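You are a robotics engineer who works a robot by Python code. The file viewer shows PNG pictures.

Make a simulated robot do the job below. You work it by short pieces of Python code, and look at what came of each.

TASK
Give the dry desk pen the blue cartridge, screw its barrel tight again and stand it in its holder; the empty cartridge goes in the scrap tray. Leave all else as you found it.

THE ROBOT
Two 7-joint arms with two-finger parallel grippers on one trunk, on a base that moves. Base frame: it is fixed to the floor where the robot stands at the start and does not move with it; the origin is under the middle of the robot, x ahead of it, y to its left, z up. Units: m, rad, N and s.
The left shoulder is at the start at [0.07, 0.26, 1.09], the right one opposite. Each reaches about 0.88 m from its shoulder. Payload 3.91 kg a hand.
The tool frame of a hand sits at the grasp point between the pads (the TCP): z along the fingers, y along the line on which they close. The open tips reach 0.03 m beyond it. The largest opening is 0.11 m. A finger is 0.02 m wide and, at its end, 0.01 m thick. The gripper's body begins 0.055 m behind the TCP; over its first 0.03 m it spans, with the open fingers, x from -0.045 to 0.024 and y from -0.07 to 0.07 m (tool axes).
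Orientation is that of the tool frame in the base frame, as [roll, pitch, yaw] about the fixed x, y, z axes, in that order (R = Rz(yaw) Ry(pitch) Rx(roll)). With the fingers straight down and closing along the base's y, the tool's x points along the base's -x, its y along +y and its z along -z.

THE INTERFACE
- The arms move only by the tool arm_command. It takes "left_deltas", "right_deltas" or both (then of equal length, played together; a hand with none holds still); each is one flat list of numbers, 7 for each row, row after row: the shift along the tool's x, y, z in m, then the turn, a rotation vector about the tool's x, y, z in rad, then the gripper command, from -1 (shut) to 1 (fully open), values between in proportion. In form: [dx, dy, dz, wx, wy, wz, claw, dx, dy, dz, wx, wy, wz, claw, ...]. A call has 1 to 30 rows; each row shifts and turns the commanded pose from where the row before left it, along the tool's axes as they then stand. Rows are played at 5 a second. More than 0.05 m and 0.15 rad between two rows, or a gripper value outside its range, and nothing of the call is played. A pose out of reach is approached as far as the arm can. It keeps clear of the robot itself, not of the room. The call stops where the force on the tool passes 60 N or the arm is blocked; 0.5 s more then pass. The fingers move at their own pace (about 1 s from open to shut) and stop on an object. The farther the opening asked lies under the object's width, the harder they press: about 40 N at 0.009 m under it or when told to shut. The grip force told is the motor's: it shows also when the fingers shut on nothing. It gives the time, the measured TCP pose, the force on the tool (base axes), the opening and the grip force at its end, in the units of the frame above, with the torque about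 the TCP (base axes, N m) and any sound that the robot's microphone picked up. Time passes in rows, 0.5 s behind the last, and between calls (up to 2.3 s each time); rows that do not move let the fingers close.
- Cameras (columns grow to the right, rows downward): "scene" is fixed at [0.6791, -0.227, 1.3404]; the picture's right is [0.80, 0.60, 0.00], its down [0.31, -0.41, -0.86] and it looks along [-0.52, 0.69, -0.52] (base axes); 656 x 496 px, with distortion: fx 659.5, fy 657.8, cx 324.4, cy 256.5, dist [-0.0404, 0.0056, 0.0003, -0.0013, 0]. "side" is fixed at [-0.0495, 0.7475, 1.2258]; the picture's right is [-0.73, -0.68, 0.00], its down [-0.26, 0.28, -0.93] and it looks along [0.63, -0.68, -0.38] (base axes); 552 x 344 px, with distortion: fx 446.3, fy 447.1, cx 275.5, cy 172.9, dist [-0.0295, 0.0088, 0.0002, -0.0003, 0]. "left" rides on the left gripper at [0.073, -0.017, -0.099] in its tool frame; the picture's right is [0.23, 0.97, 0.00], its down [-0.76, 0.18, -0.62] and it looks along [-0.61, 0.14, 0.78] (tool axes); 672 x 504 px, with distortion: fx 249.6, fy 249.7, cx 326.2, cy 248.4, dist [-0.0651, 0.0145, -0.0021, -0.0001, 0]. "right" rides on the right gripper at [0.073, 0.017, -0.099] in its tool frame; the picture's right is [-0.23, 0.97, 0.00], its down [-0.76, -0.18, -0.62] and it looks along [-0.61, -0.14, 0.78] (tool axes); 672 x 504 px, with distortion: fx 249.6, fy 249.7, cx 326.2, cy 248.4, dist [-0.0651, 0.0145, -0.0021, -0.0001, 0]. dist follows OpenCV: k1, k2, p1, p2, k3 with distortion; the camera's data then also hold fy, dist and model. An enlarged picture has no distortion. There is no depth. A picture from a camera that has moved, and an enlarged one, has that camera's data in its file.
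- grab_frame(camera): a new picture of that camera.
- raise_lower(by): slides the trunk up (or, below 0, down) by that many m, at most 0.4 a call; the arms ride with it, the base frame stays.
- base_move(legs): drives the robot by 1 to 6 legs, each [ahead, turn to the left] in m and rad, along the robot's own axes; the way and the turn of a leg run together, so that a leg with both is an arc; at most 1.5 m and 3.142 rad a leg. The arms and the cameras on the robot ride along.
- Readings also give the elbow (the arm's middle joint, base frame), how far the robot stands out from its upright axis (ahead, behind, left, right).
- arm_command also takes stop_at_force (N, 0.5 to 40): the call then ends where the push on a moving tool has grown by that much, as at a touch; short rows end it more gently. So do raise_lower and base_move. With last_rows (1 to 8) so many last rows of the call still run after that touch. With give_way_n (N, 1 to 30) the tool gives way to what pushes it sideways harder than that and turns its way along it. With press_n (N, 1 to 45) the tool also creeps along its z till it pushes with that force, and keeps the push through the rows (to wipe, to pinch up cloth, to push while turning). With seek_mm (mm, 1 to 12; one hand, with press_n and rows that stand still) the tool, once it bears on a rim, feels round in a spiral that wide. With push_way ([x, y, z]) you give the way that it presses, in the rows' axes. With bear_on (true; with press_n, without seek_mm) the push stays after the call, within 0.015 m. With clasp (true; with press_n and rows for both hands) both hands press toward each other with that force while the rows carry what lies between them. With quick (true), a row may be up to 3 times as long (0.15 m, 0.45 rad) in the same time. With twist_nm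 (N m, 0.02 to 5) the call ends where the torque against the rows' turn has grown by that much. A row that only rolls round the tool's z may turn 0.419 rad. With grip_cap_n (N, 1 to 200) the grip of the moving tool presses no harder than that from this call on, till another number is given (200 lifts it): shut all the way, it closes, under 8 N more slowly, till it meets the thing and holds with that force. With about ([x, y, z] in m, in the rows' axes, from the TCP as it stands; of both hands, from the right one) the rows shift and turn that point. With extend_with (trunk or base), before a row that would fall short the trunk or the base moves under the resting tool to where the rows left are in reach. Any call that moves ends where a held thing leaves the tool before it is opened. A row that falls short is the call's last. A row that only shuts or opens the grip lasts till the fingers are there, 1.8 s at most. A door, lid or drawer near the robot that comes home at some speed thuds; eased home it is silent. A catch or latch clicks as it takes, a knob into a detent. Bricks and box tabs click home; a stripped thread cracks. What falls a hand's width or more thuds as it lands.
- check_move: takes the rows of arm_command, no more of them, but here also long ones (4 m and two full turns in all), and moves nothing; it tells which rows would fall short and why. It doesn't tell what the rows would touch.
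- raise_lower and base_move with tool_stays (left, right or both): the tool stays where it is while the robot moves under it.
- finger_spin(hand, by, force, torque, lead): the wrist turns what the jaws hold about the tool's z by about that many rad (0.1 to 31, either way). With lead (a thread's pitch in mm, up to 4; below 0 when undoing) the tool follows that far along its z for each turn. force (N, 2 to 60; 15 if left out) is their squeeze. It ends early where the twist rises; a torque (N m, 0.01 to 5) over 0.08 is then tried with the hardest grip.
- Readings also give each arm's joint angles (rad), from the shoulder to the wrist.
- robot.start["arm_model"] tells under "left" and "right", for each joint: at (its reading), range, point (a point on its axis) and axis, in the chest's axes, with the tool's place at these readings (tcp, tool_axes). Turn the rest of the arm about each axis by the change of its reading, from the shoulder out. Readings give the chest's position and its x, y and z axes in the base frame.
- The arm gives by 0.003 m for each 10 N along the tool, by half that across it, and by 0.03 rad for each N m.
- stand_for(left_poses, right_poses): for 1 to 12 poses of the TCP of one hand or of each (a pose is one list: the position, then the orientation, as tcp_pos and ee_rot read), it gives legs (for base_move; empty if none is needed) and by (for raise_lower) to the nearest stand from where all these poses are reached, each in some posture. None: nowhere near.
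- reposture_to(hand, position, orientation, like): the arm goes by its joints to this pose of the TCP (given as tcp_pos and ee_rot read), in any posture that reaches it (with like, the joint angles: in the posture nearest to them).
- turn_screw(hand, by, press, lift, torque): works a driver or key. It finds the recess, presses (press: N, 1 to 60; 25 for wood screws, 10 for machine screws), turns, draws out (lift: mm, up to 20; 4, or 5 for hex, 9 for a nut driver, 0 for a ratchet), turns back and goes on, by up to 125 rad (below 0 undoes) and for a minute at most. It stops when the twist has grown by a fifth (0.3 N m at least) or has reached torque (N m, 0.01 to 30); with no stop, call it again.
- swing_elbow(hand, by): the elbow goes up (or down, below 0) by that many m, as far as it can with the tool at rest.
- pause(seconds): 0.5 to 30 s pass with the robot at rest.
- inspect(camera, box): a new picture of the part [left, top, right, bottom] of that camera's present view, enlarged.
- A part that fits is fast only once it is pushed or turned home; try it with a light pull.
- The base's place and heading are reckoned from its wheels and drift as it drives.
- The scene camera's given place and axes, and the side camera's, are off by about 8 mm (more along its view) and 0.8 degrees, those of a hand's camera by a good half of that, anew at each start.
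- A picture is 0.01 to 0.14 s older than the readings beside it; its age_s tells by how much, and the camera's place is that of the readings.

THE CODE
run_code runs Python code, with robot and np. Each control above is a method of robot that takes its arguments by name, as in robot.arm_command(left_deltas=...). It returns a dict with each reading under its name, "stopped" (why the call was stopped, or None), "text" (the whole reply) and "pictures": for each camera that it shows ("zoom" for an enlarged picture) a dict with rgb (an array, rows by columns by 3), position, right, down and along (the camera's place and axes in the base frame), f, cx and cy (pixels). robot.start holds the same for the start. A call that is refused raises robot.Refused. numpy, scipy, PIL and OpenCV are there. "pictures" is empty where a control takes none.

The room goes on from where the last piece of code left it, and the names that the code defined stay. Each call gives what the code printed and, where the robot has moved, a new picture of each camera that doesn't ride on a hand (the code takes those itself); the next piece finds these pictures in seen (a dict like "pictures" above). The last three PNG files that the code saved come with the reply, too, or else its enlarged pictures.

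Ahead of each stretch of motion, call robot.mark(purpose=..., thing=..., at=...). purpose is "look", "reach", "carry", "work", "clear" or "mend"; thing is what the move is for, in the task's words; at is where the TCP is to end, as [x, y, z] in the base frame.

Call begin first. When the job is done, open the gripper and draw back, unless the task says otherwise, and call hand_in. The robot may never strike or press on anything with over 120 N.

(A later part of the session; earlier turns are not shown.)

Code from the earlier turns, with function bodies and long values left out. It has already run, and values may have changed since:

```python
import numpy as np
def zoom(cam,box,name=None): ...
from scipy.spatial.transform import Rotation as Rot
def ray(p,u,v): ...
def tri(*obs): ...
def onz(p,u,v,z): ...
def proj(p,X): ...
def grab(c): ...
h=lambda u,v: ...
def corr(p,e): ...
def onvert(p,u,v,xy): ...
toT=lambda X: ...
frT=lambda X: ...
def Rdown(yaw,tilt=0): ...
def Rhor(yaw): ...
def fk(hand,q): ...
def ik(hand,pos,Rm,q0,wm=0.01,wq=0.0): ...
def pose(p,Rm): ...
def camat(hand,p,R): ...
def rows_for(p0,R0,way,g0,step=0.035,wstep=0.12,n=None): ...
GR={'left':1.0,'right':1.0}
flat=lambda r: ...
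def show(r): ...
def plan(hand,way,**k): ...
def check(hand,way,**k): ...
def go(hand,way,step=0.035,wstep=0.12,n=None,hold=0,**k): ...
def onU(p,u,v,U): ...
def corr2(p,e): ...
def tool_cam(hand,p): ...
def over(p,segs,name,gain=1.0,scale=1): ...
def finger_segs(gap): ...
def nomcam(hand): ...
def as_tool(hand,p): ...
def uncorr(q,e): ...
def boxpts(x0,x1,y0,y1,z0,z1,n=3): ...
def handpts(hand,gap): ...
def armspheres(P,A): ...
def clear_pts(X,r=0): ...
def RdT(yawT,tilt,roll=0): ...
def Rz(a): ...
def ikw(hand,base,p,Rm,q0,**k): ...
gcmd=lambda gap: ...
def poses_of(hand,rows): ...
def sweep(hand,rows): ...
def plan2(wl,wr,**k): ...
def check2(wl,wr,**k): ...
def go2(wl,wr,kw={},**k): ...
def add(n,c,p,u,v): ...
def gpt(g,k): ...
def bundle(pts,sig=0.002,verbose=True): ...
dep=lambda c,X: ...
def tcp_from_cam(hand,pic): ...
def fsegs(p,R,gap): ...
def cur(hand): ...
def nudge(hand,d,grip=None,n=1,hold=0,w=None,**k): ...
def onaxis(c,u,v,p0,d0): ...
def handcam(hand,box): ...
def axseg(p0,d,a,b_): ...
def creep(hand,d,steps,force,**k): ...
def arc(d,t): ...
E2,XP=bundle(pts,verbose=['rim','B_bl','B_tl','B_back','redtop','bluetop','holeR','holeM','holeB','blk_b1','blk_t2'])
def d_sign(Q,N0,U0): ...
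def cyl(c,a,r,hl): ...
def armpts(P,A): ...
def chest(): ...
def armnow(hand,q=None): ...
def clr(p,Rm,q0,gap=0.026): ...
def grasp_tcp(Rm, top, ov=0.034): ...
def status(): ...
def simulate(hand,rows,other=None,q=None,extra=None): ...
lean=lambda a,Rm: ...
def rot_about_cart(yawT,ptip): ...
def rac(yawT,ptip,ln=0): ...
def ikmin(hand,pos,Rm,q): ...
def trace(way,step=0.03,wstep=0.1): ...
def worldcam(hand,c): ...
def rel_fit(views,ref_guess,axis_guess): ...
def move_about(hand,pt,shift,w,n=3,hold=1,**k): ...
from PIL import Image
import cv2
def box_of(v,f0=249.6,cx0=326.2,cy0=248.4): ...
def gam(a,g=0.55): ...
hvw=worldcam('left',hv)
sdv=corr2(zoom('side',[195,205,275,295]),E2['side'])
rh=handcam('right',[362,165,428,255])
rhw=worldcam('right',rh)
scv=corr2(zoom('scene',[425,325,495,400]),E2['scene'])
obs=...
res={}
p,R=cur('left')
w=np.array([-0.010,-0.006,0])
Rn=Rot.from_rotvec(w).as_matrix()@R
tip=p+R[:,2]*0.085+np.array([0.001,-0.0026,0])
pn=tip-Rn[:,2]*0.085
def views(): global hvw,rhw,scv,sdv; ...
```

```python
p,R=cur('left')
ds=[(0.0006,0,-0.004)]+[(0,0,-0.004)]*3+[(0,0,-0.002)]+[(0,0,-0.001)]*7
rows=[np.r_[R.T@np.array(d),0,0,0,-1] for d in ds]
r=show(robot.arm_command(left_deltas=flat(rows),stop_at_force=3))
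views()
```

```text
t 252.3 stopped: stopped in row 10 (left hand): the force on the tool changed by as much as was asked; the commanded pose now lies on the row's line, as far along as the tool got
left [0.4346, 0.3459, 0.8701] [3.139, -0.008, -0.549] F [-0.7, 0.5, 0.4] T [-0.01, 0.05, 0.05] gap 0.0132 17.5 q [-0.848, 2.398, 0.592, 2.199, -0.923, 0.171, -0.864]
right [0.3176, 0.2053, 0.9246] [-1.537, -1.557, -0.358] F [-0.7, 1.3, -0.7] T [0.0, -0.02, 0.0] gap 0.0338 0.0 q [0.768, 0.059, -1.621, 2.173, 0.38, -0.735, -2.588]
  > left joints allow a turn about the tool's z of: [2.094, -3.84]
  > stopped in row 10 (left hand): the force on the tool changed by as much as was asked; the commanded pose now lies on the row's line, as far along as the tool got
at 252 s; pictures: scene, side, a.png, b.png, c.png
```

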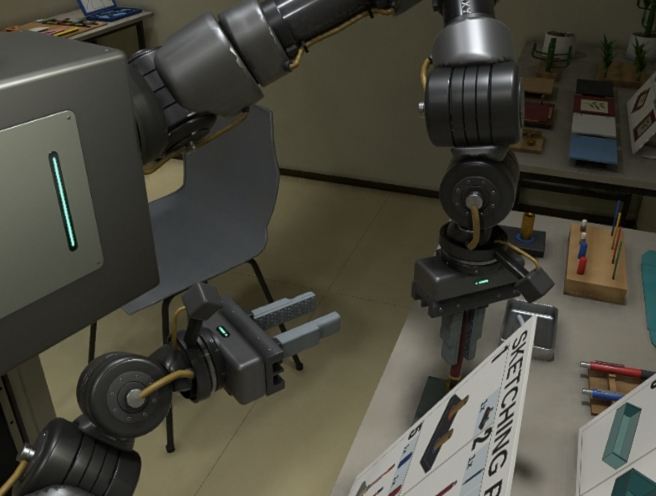

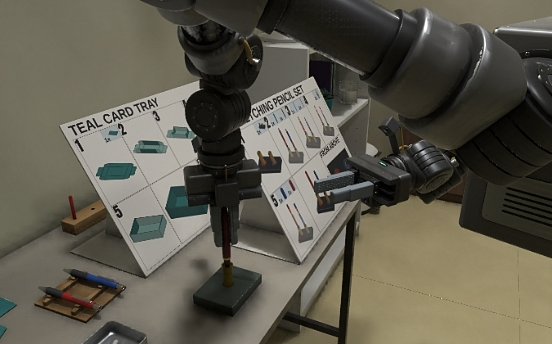

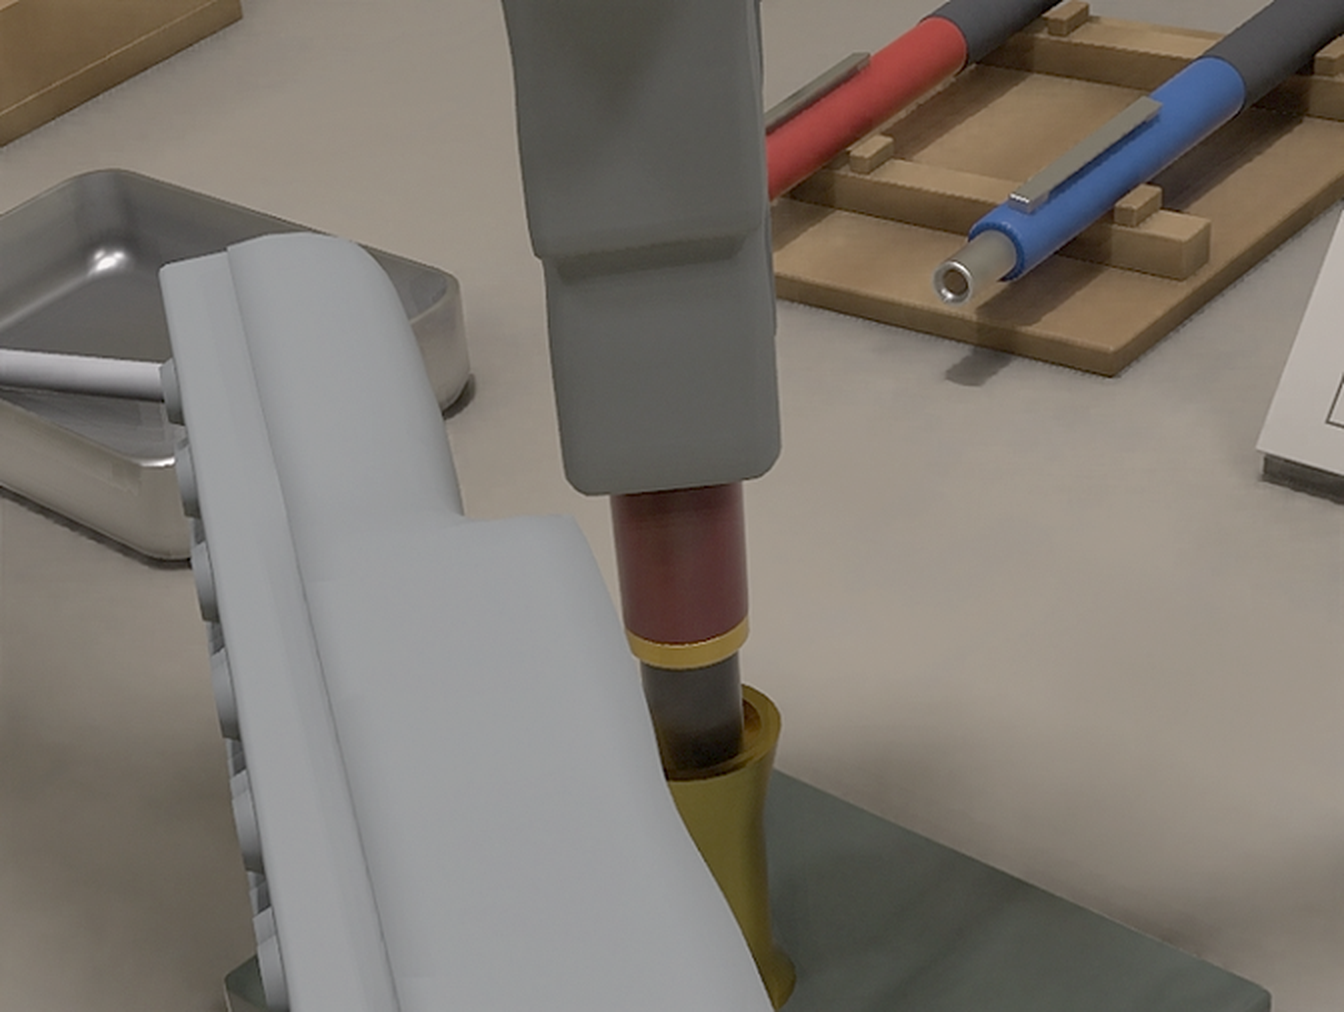

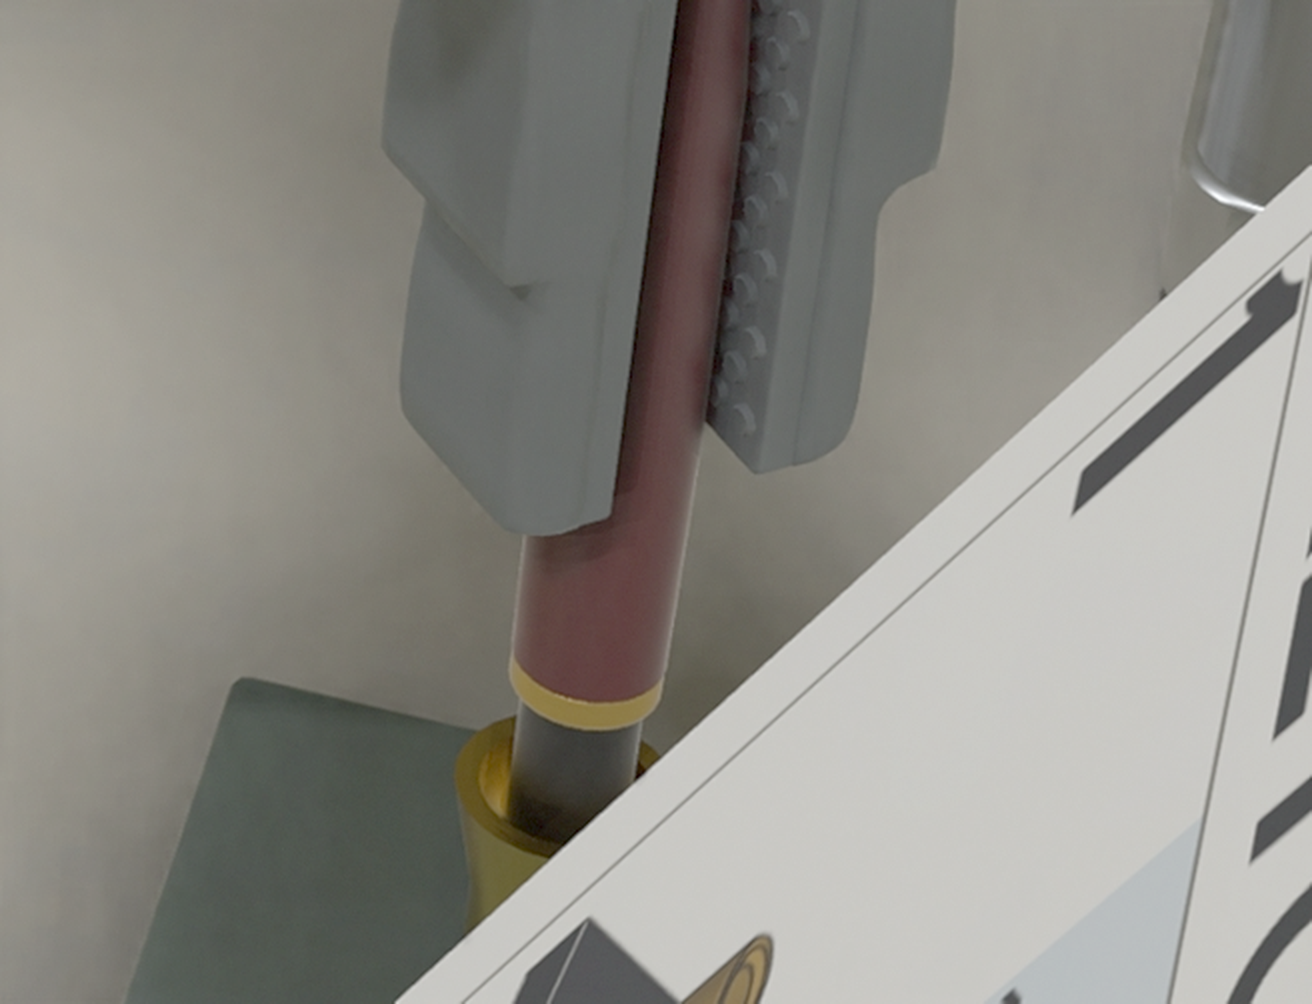

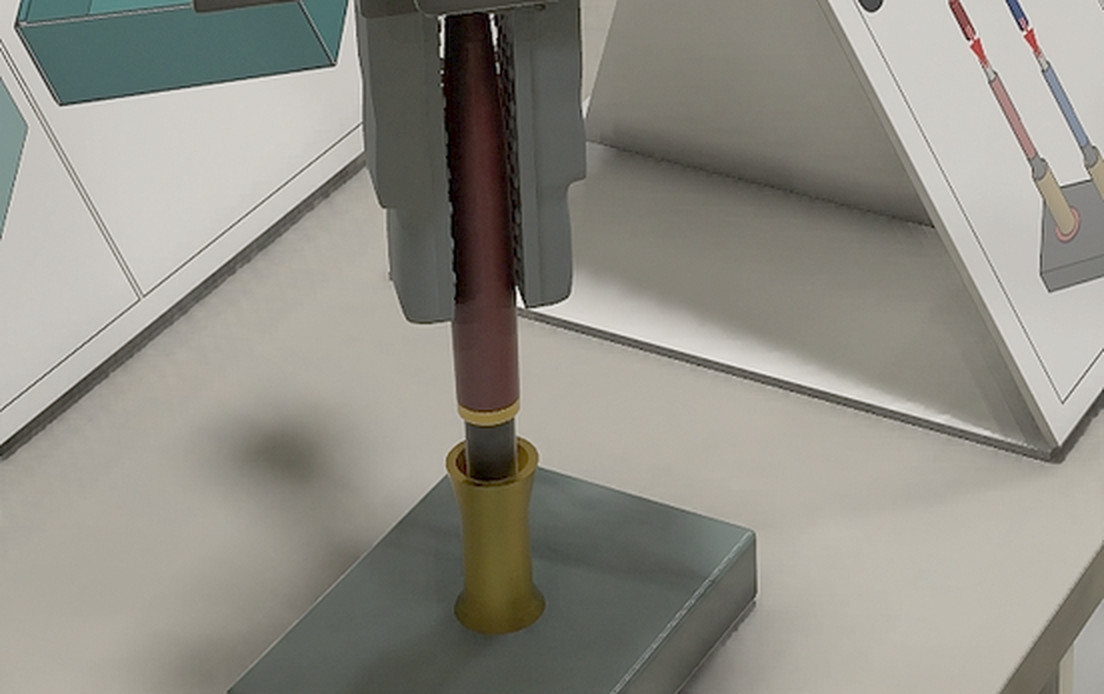

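```python
p,R=cur('left')
g1=gcmd(0.04)
pend=np.array([0.35,0.37,1.03])
way=[(p+[0,0,0.10],R,g1),(pend,R,1.0)]
GR_old=GR['left'];GR['left']=g1
rows=np.r_[[[0,0,0,0,0,0,g1]],plan('left',way,step=0.03)]
GR['left']=GR_old
print(np.round(rows,3))
ck=robot.check_move(left_deltas=flat(rows))['text'];print(ck)
B_=cur('right')[0]+handpts('right',0.034)@cur('right')[1].T
print('hand to hand',min(np.linalg.norm((q+handpts('left',0.11)@R.T)[:,None]-B_[None],axis=2).min() for q in (p+[0,0,0.1],(p+[0,0,0.1]+pend)/2,pend)))
print([{k:round(v*1e3) for k,v in clear_pts(q+handpts('left',0.11)@R.T).items()} for q in (p+[0,0,0.05],p+[0,0,0.1],pend)])
if 'every row' in ck:
    robot.mark(purpose='clear',thing='desk pen',at=[float(x) for x in pend])
    r=show(robot.arm_command(left_deltas=flat(rows)));GR['left']=1.0
    f1=zoom('side',[170,190,290,320]);f2=zoom('scene',[400,190,640,430]);f3=grab('left')
    Image.fromarray(gam(f1['rgb'],0.6)).resize((f1['rgb'].shape[1]*2,f1['rgb'].shape[0]*2),Image.LANCZOS).save('a.png')
    Image.fromarray(gam(f2['rgb'],0.6)).resize((f2['rgb'].shape[1]*2,f2['rgb'].shape[0]*2),Image.LANCZOS).save('b.png')
    Image.fromarray(gam(f3['rgb'],0.7)).resize((1344,1008),Image.LANCZOS).save('c.png')
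```

```text
[[ 0.     0.     0.     0.     0.     0.    -0.273]
 [ 0.     0.    -0.015  0.     0.     0.    -0.273]
 [ 0.     0.    -0.029  0.     0.     0.    -0.273]
 [ 0.     0.    -0.029  0.     0.     0.    -0.273]
 [-0.002  0.001 -0.028  0.     0.     0.     1.   ]
 [-0.023  0.007 -0.017  0.     0.     0.     1.   ]
 [-0.023  0.007 -0.017  0.     0.     0.     1.   ]
 [-0.023  0.007 -0.017  0.     0.     0.     1.   ]
 [-0.012  0.003 -0.008  0.     0.     0.     1.   ]]
every row is in reach
hand to hand 0.08457739381292
[{'B': 156, 'A': 58, 'wall': 367}, {'B': 181, 'A': 81, 'wall': 367}, {'B': 279, 'A': 177, 'wall': 441}]
t 255.1 stopped: None
left [0.3494, 0.3671, 1.0292] [3.137, -0.01, -0.549] F [0.3, -0.4, 0.7] T [0.0, 0.03, -0.02] gap 0.11 0.1 q [-0.258, 2.271, 0.604, 2.393, -1.164, 0.613, -0.855]
right [0.318, 0.205, 0.9246] [-1.52, -1.558, -0.373] F [-0.5, 0.4, -0.4] T [0.02, -0.03, -0.03] gap 0.0338 0.0 q [0.768, 0.059, -1.621, 2.173, 0.38, -0.735, -2.588]
  > left joints allow a turn about the tool's z of: [2.094, -3.84]
at 255 s; pictures: scene, side, a.png, b.png, c.png
```

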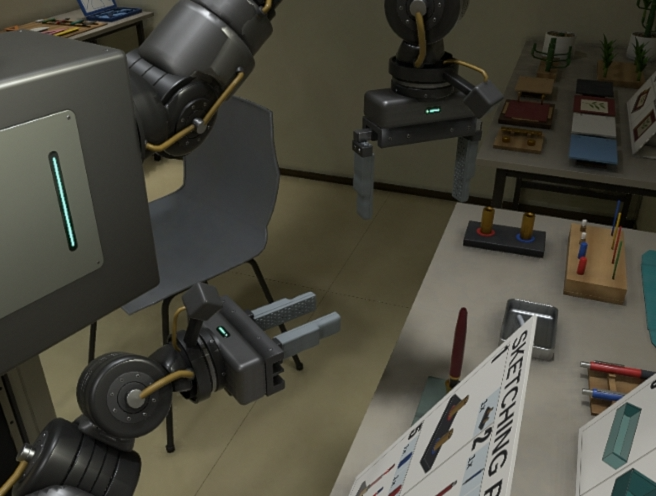

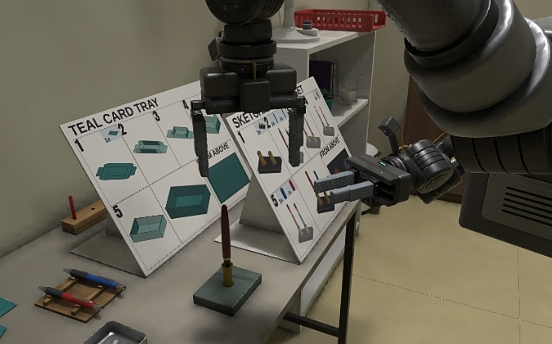

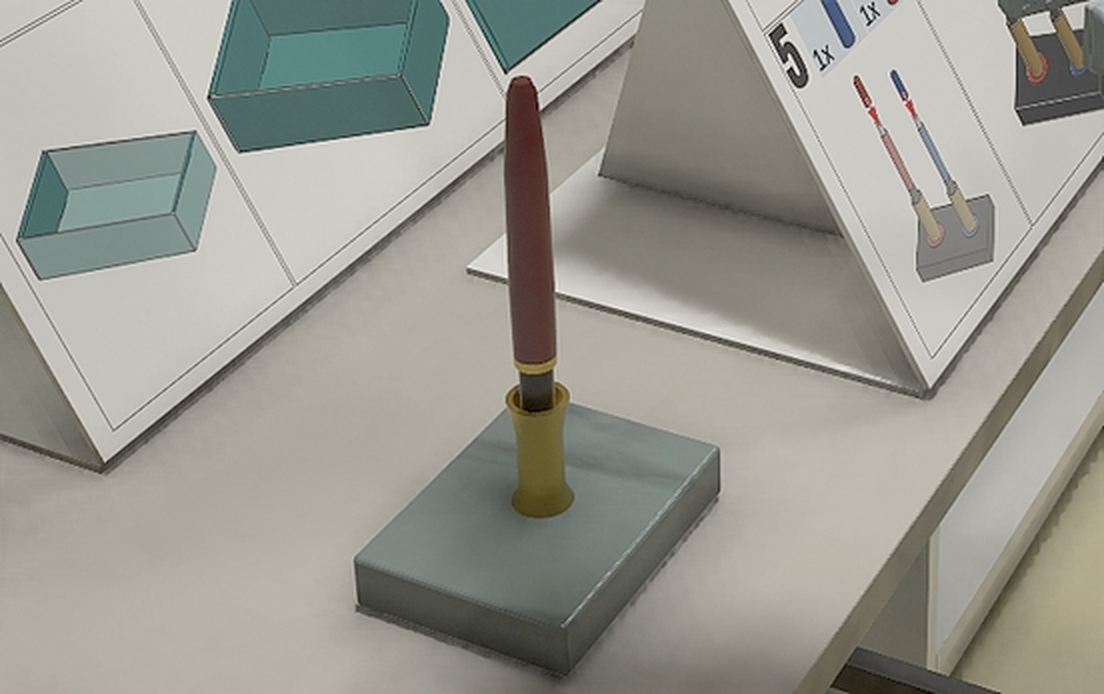

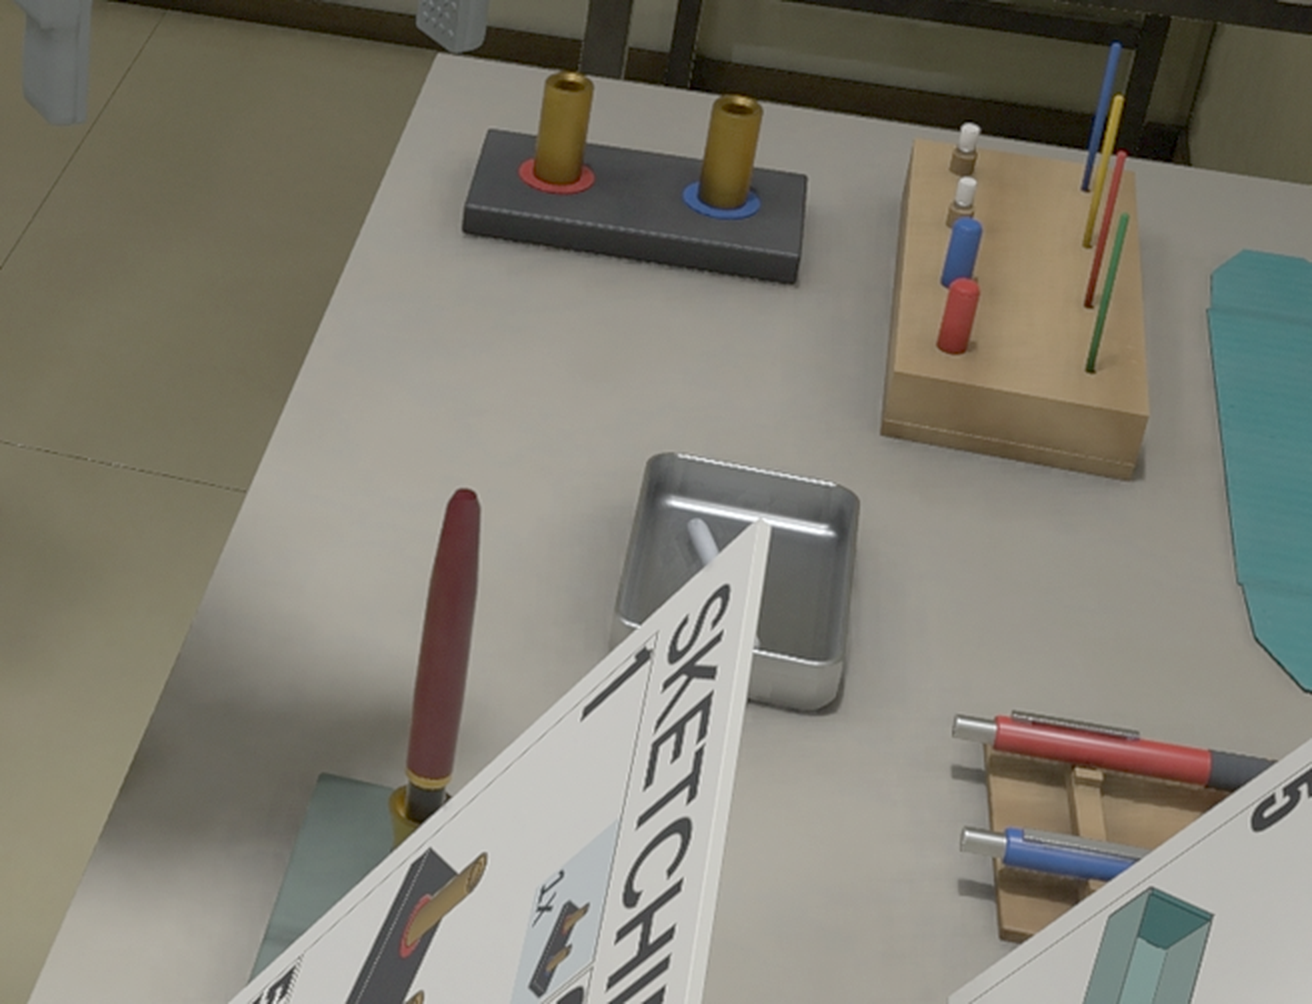

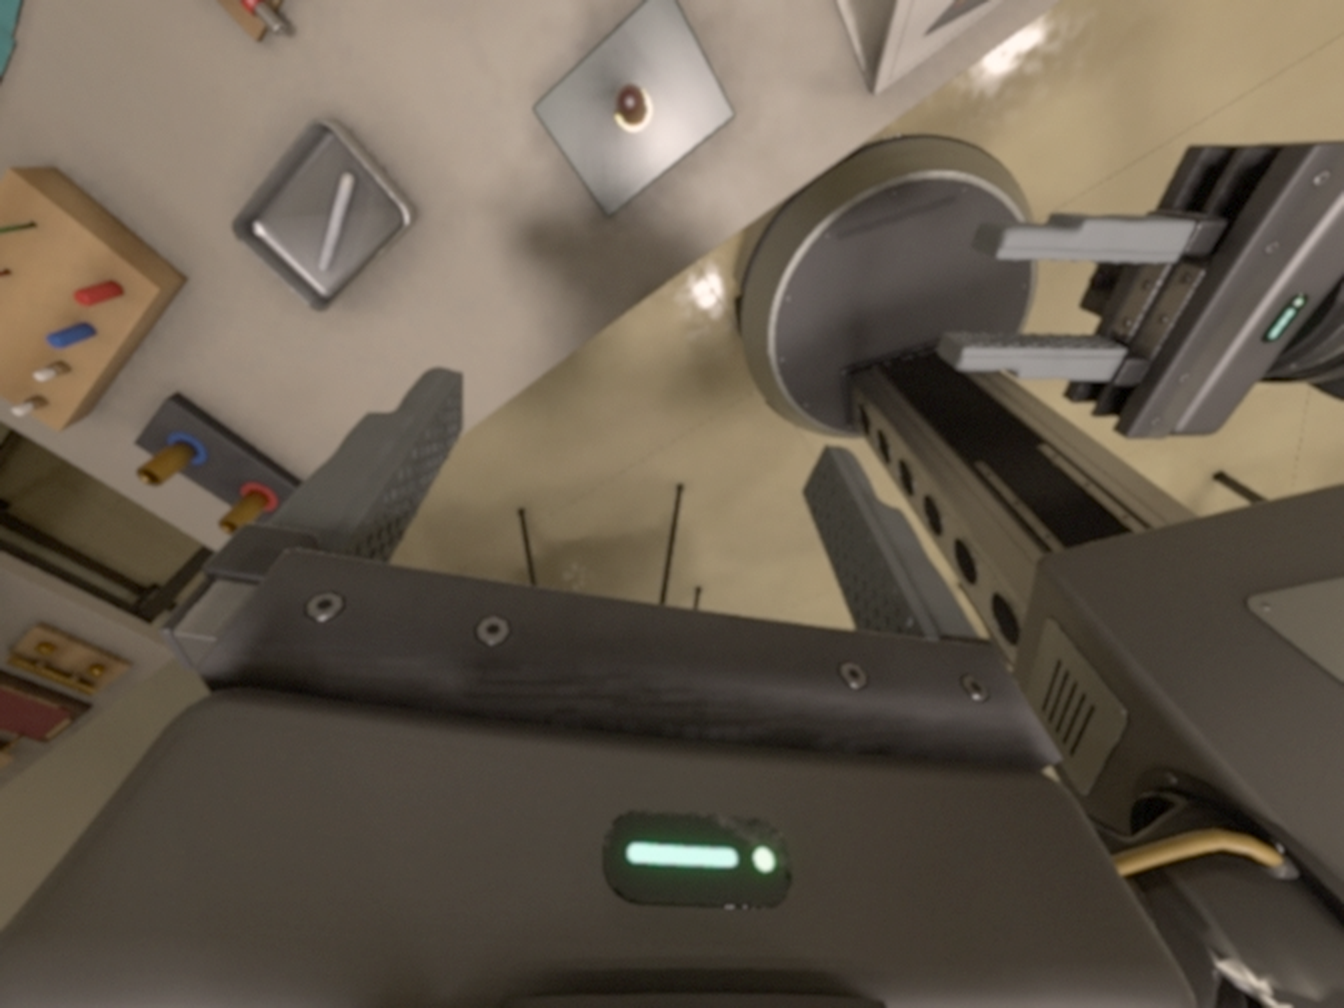

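```python
for cam,name in (('side','a.png'),('scene','b.png')):
    a0=robot.start['pictures'][cam]['rgb'];a1=grab(cam)['rgb']
    d=np.abs(cv2.GaussianBlur(a0.astype(np.float32),(0,0),1)-cv2.GaussianBlur(a1.astype(np.float32),(0,0),1))
    A=np.concatenate([gam(a0,0.7),gam(a1,0.7),np.clip(d*4,0,255).astype(np.uint8)],1)
    Image.fromarray(A).save(name)
S0=robot.start['pictures']['side']['rgb'][190:325,185:270];S1=grab('side')['rgb'][190:325,185:270]
A=np.concatenate([gam(S0,0.6),gam(S1,0.6)],1);Image.fromarray(A).resize((A.shape[1]*7,A.shape[0]*7),Image.BICUBIC).save('c.png')
```

```text
at 255 s; pictures: a.png, b.png, c.png
```

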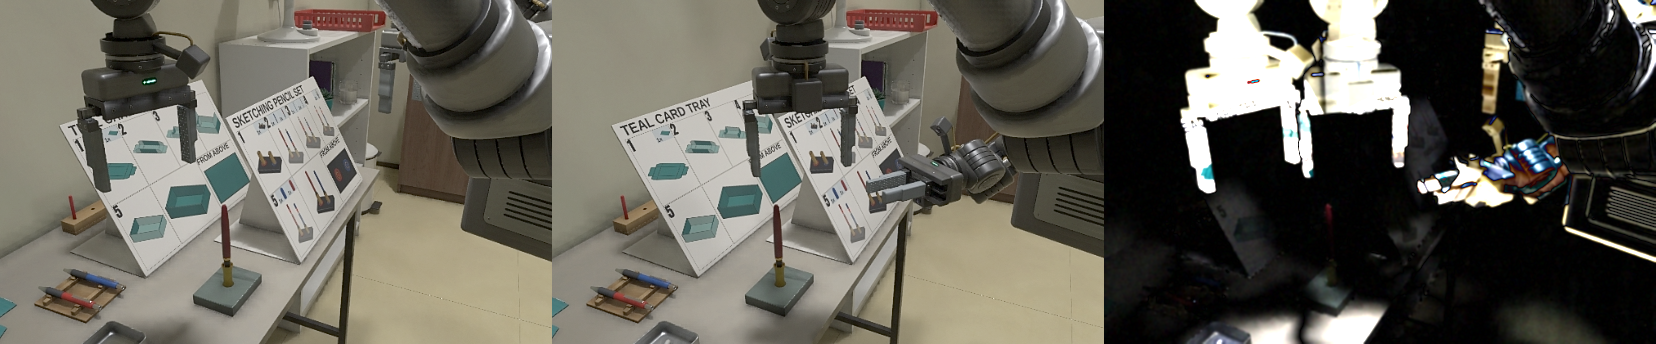

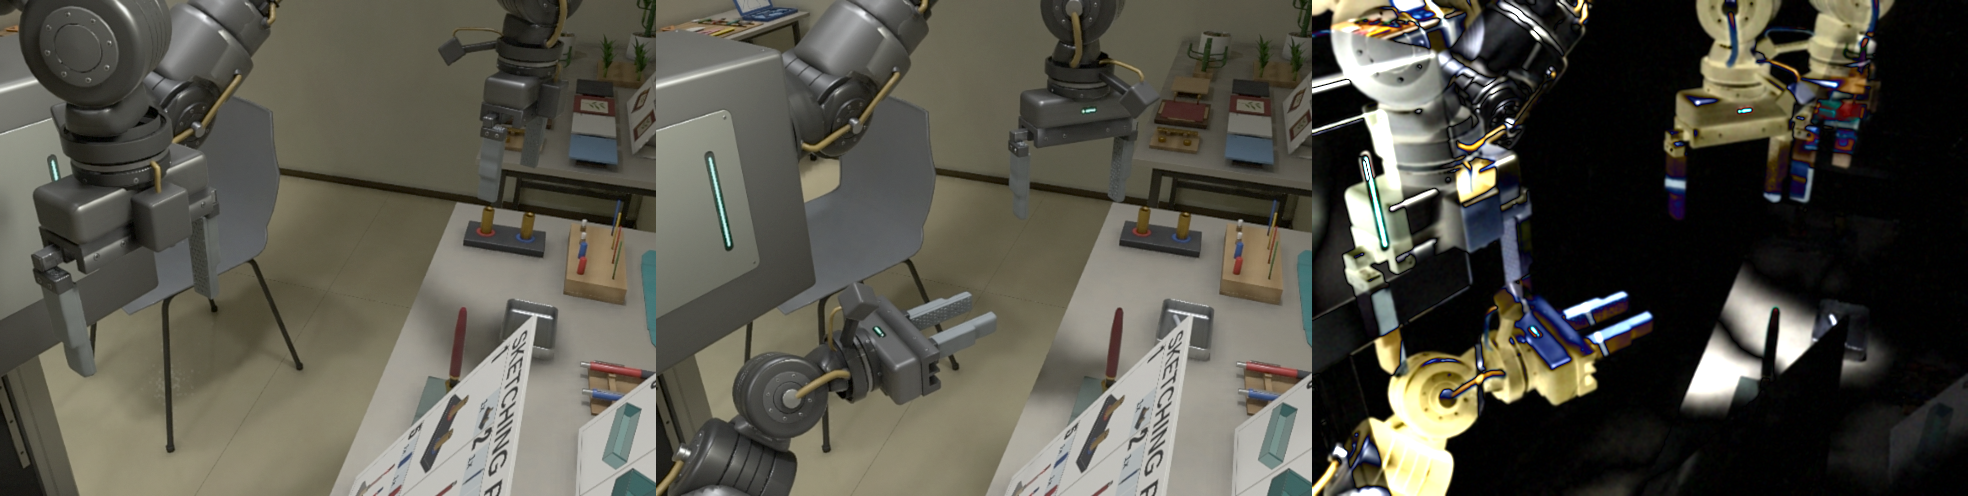

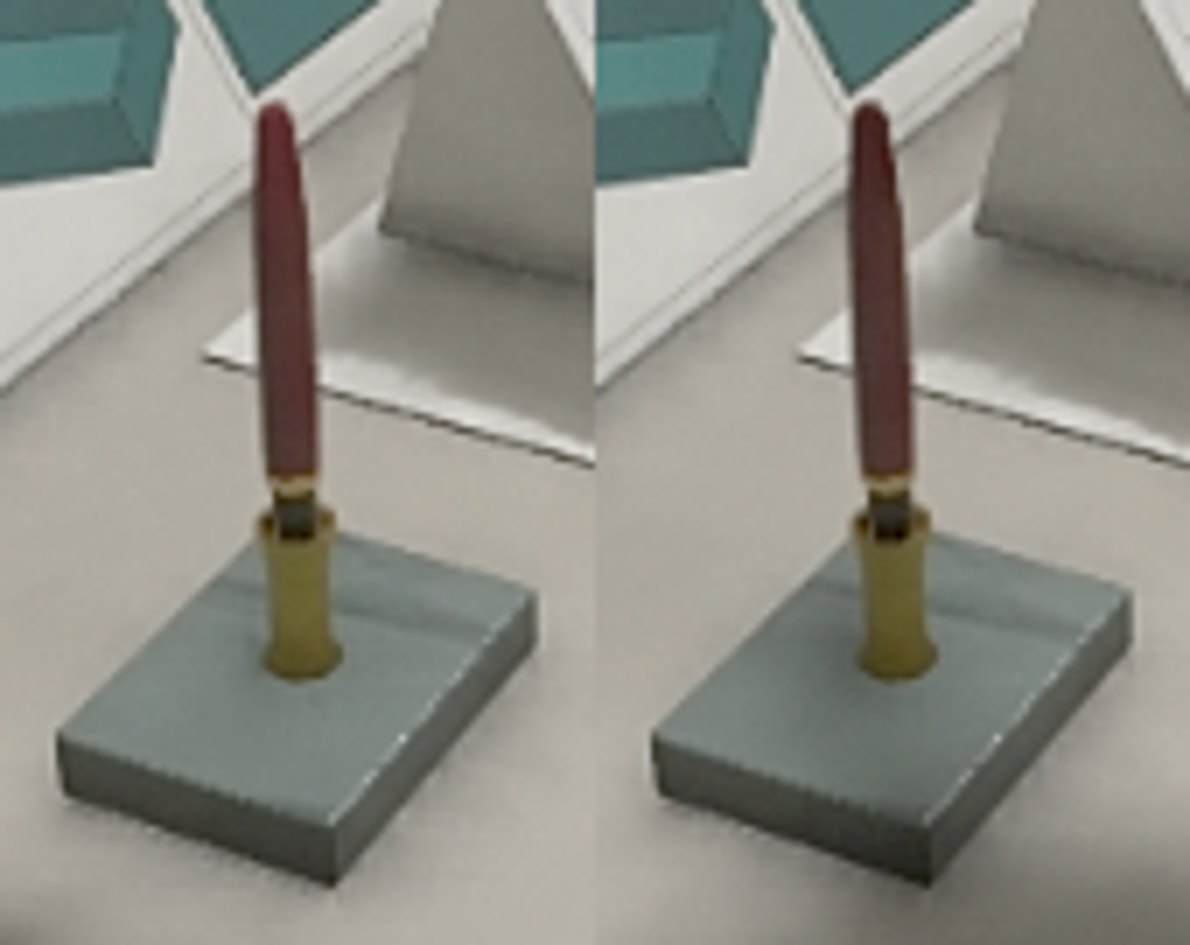

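Request:
hand_in()

```text
Handed in.
```

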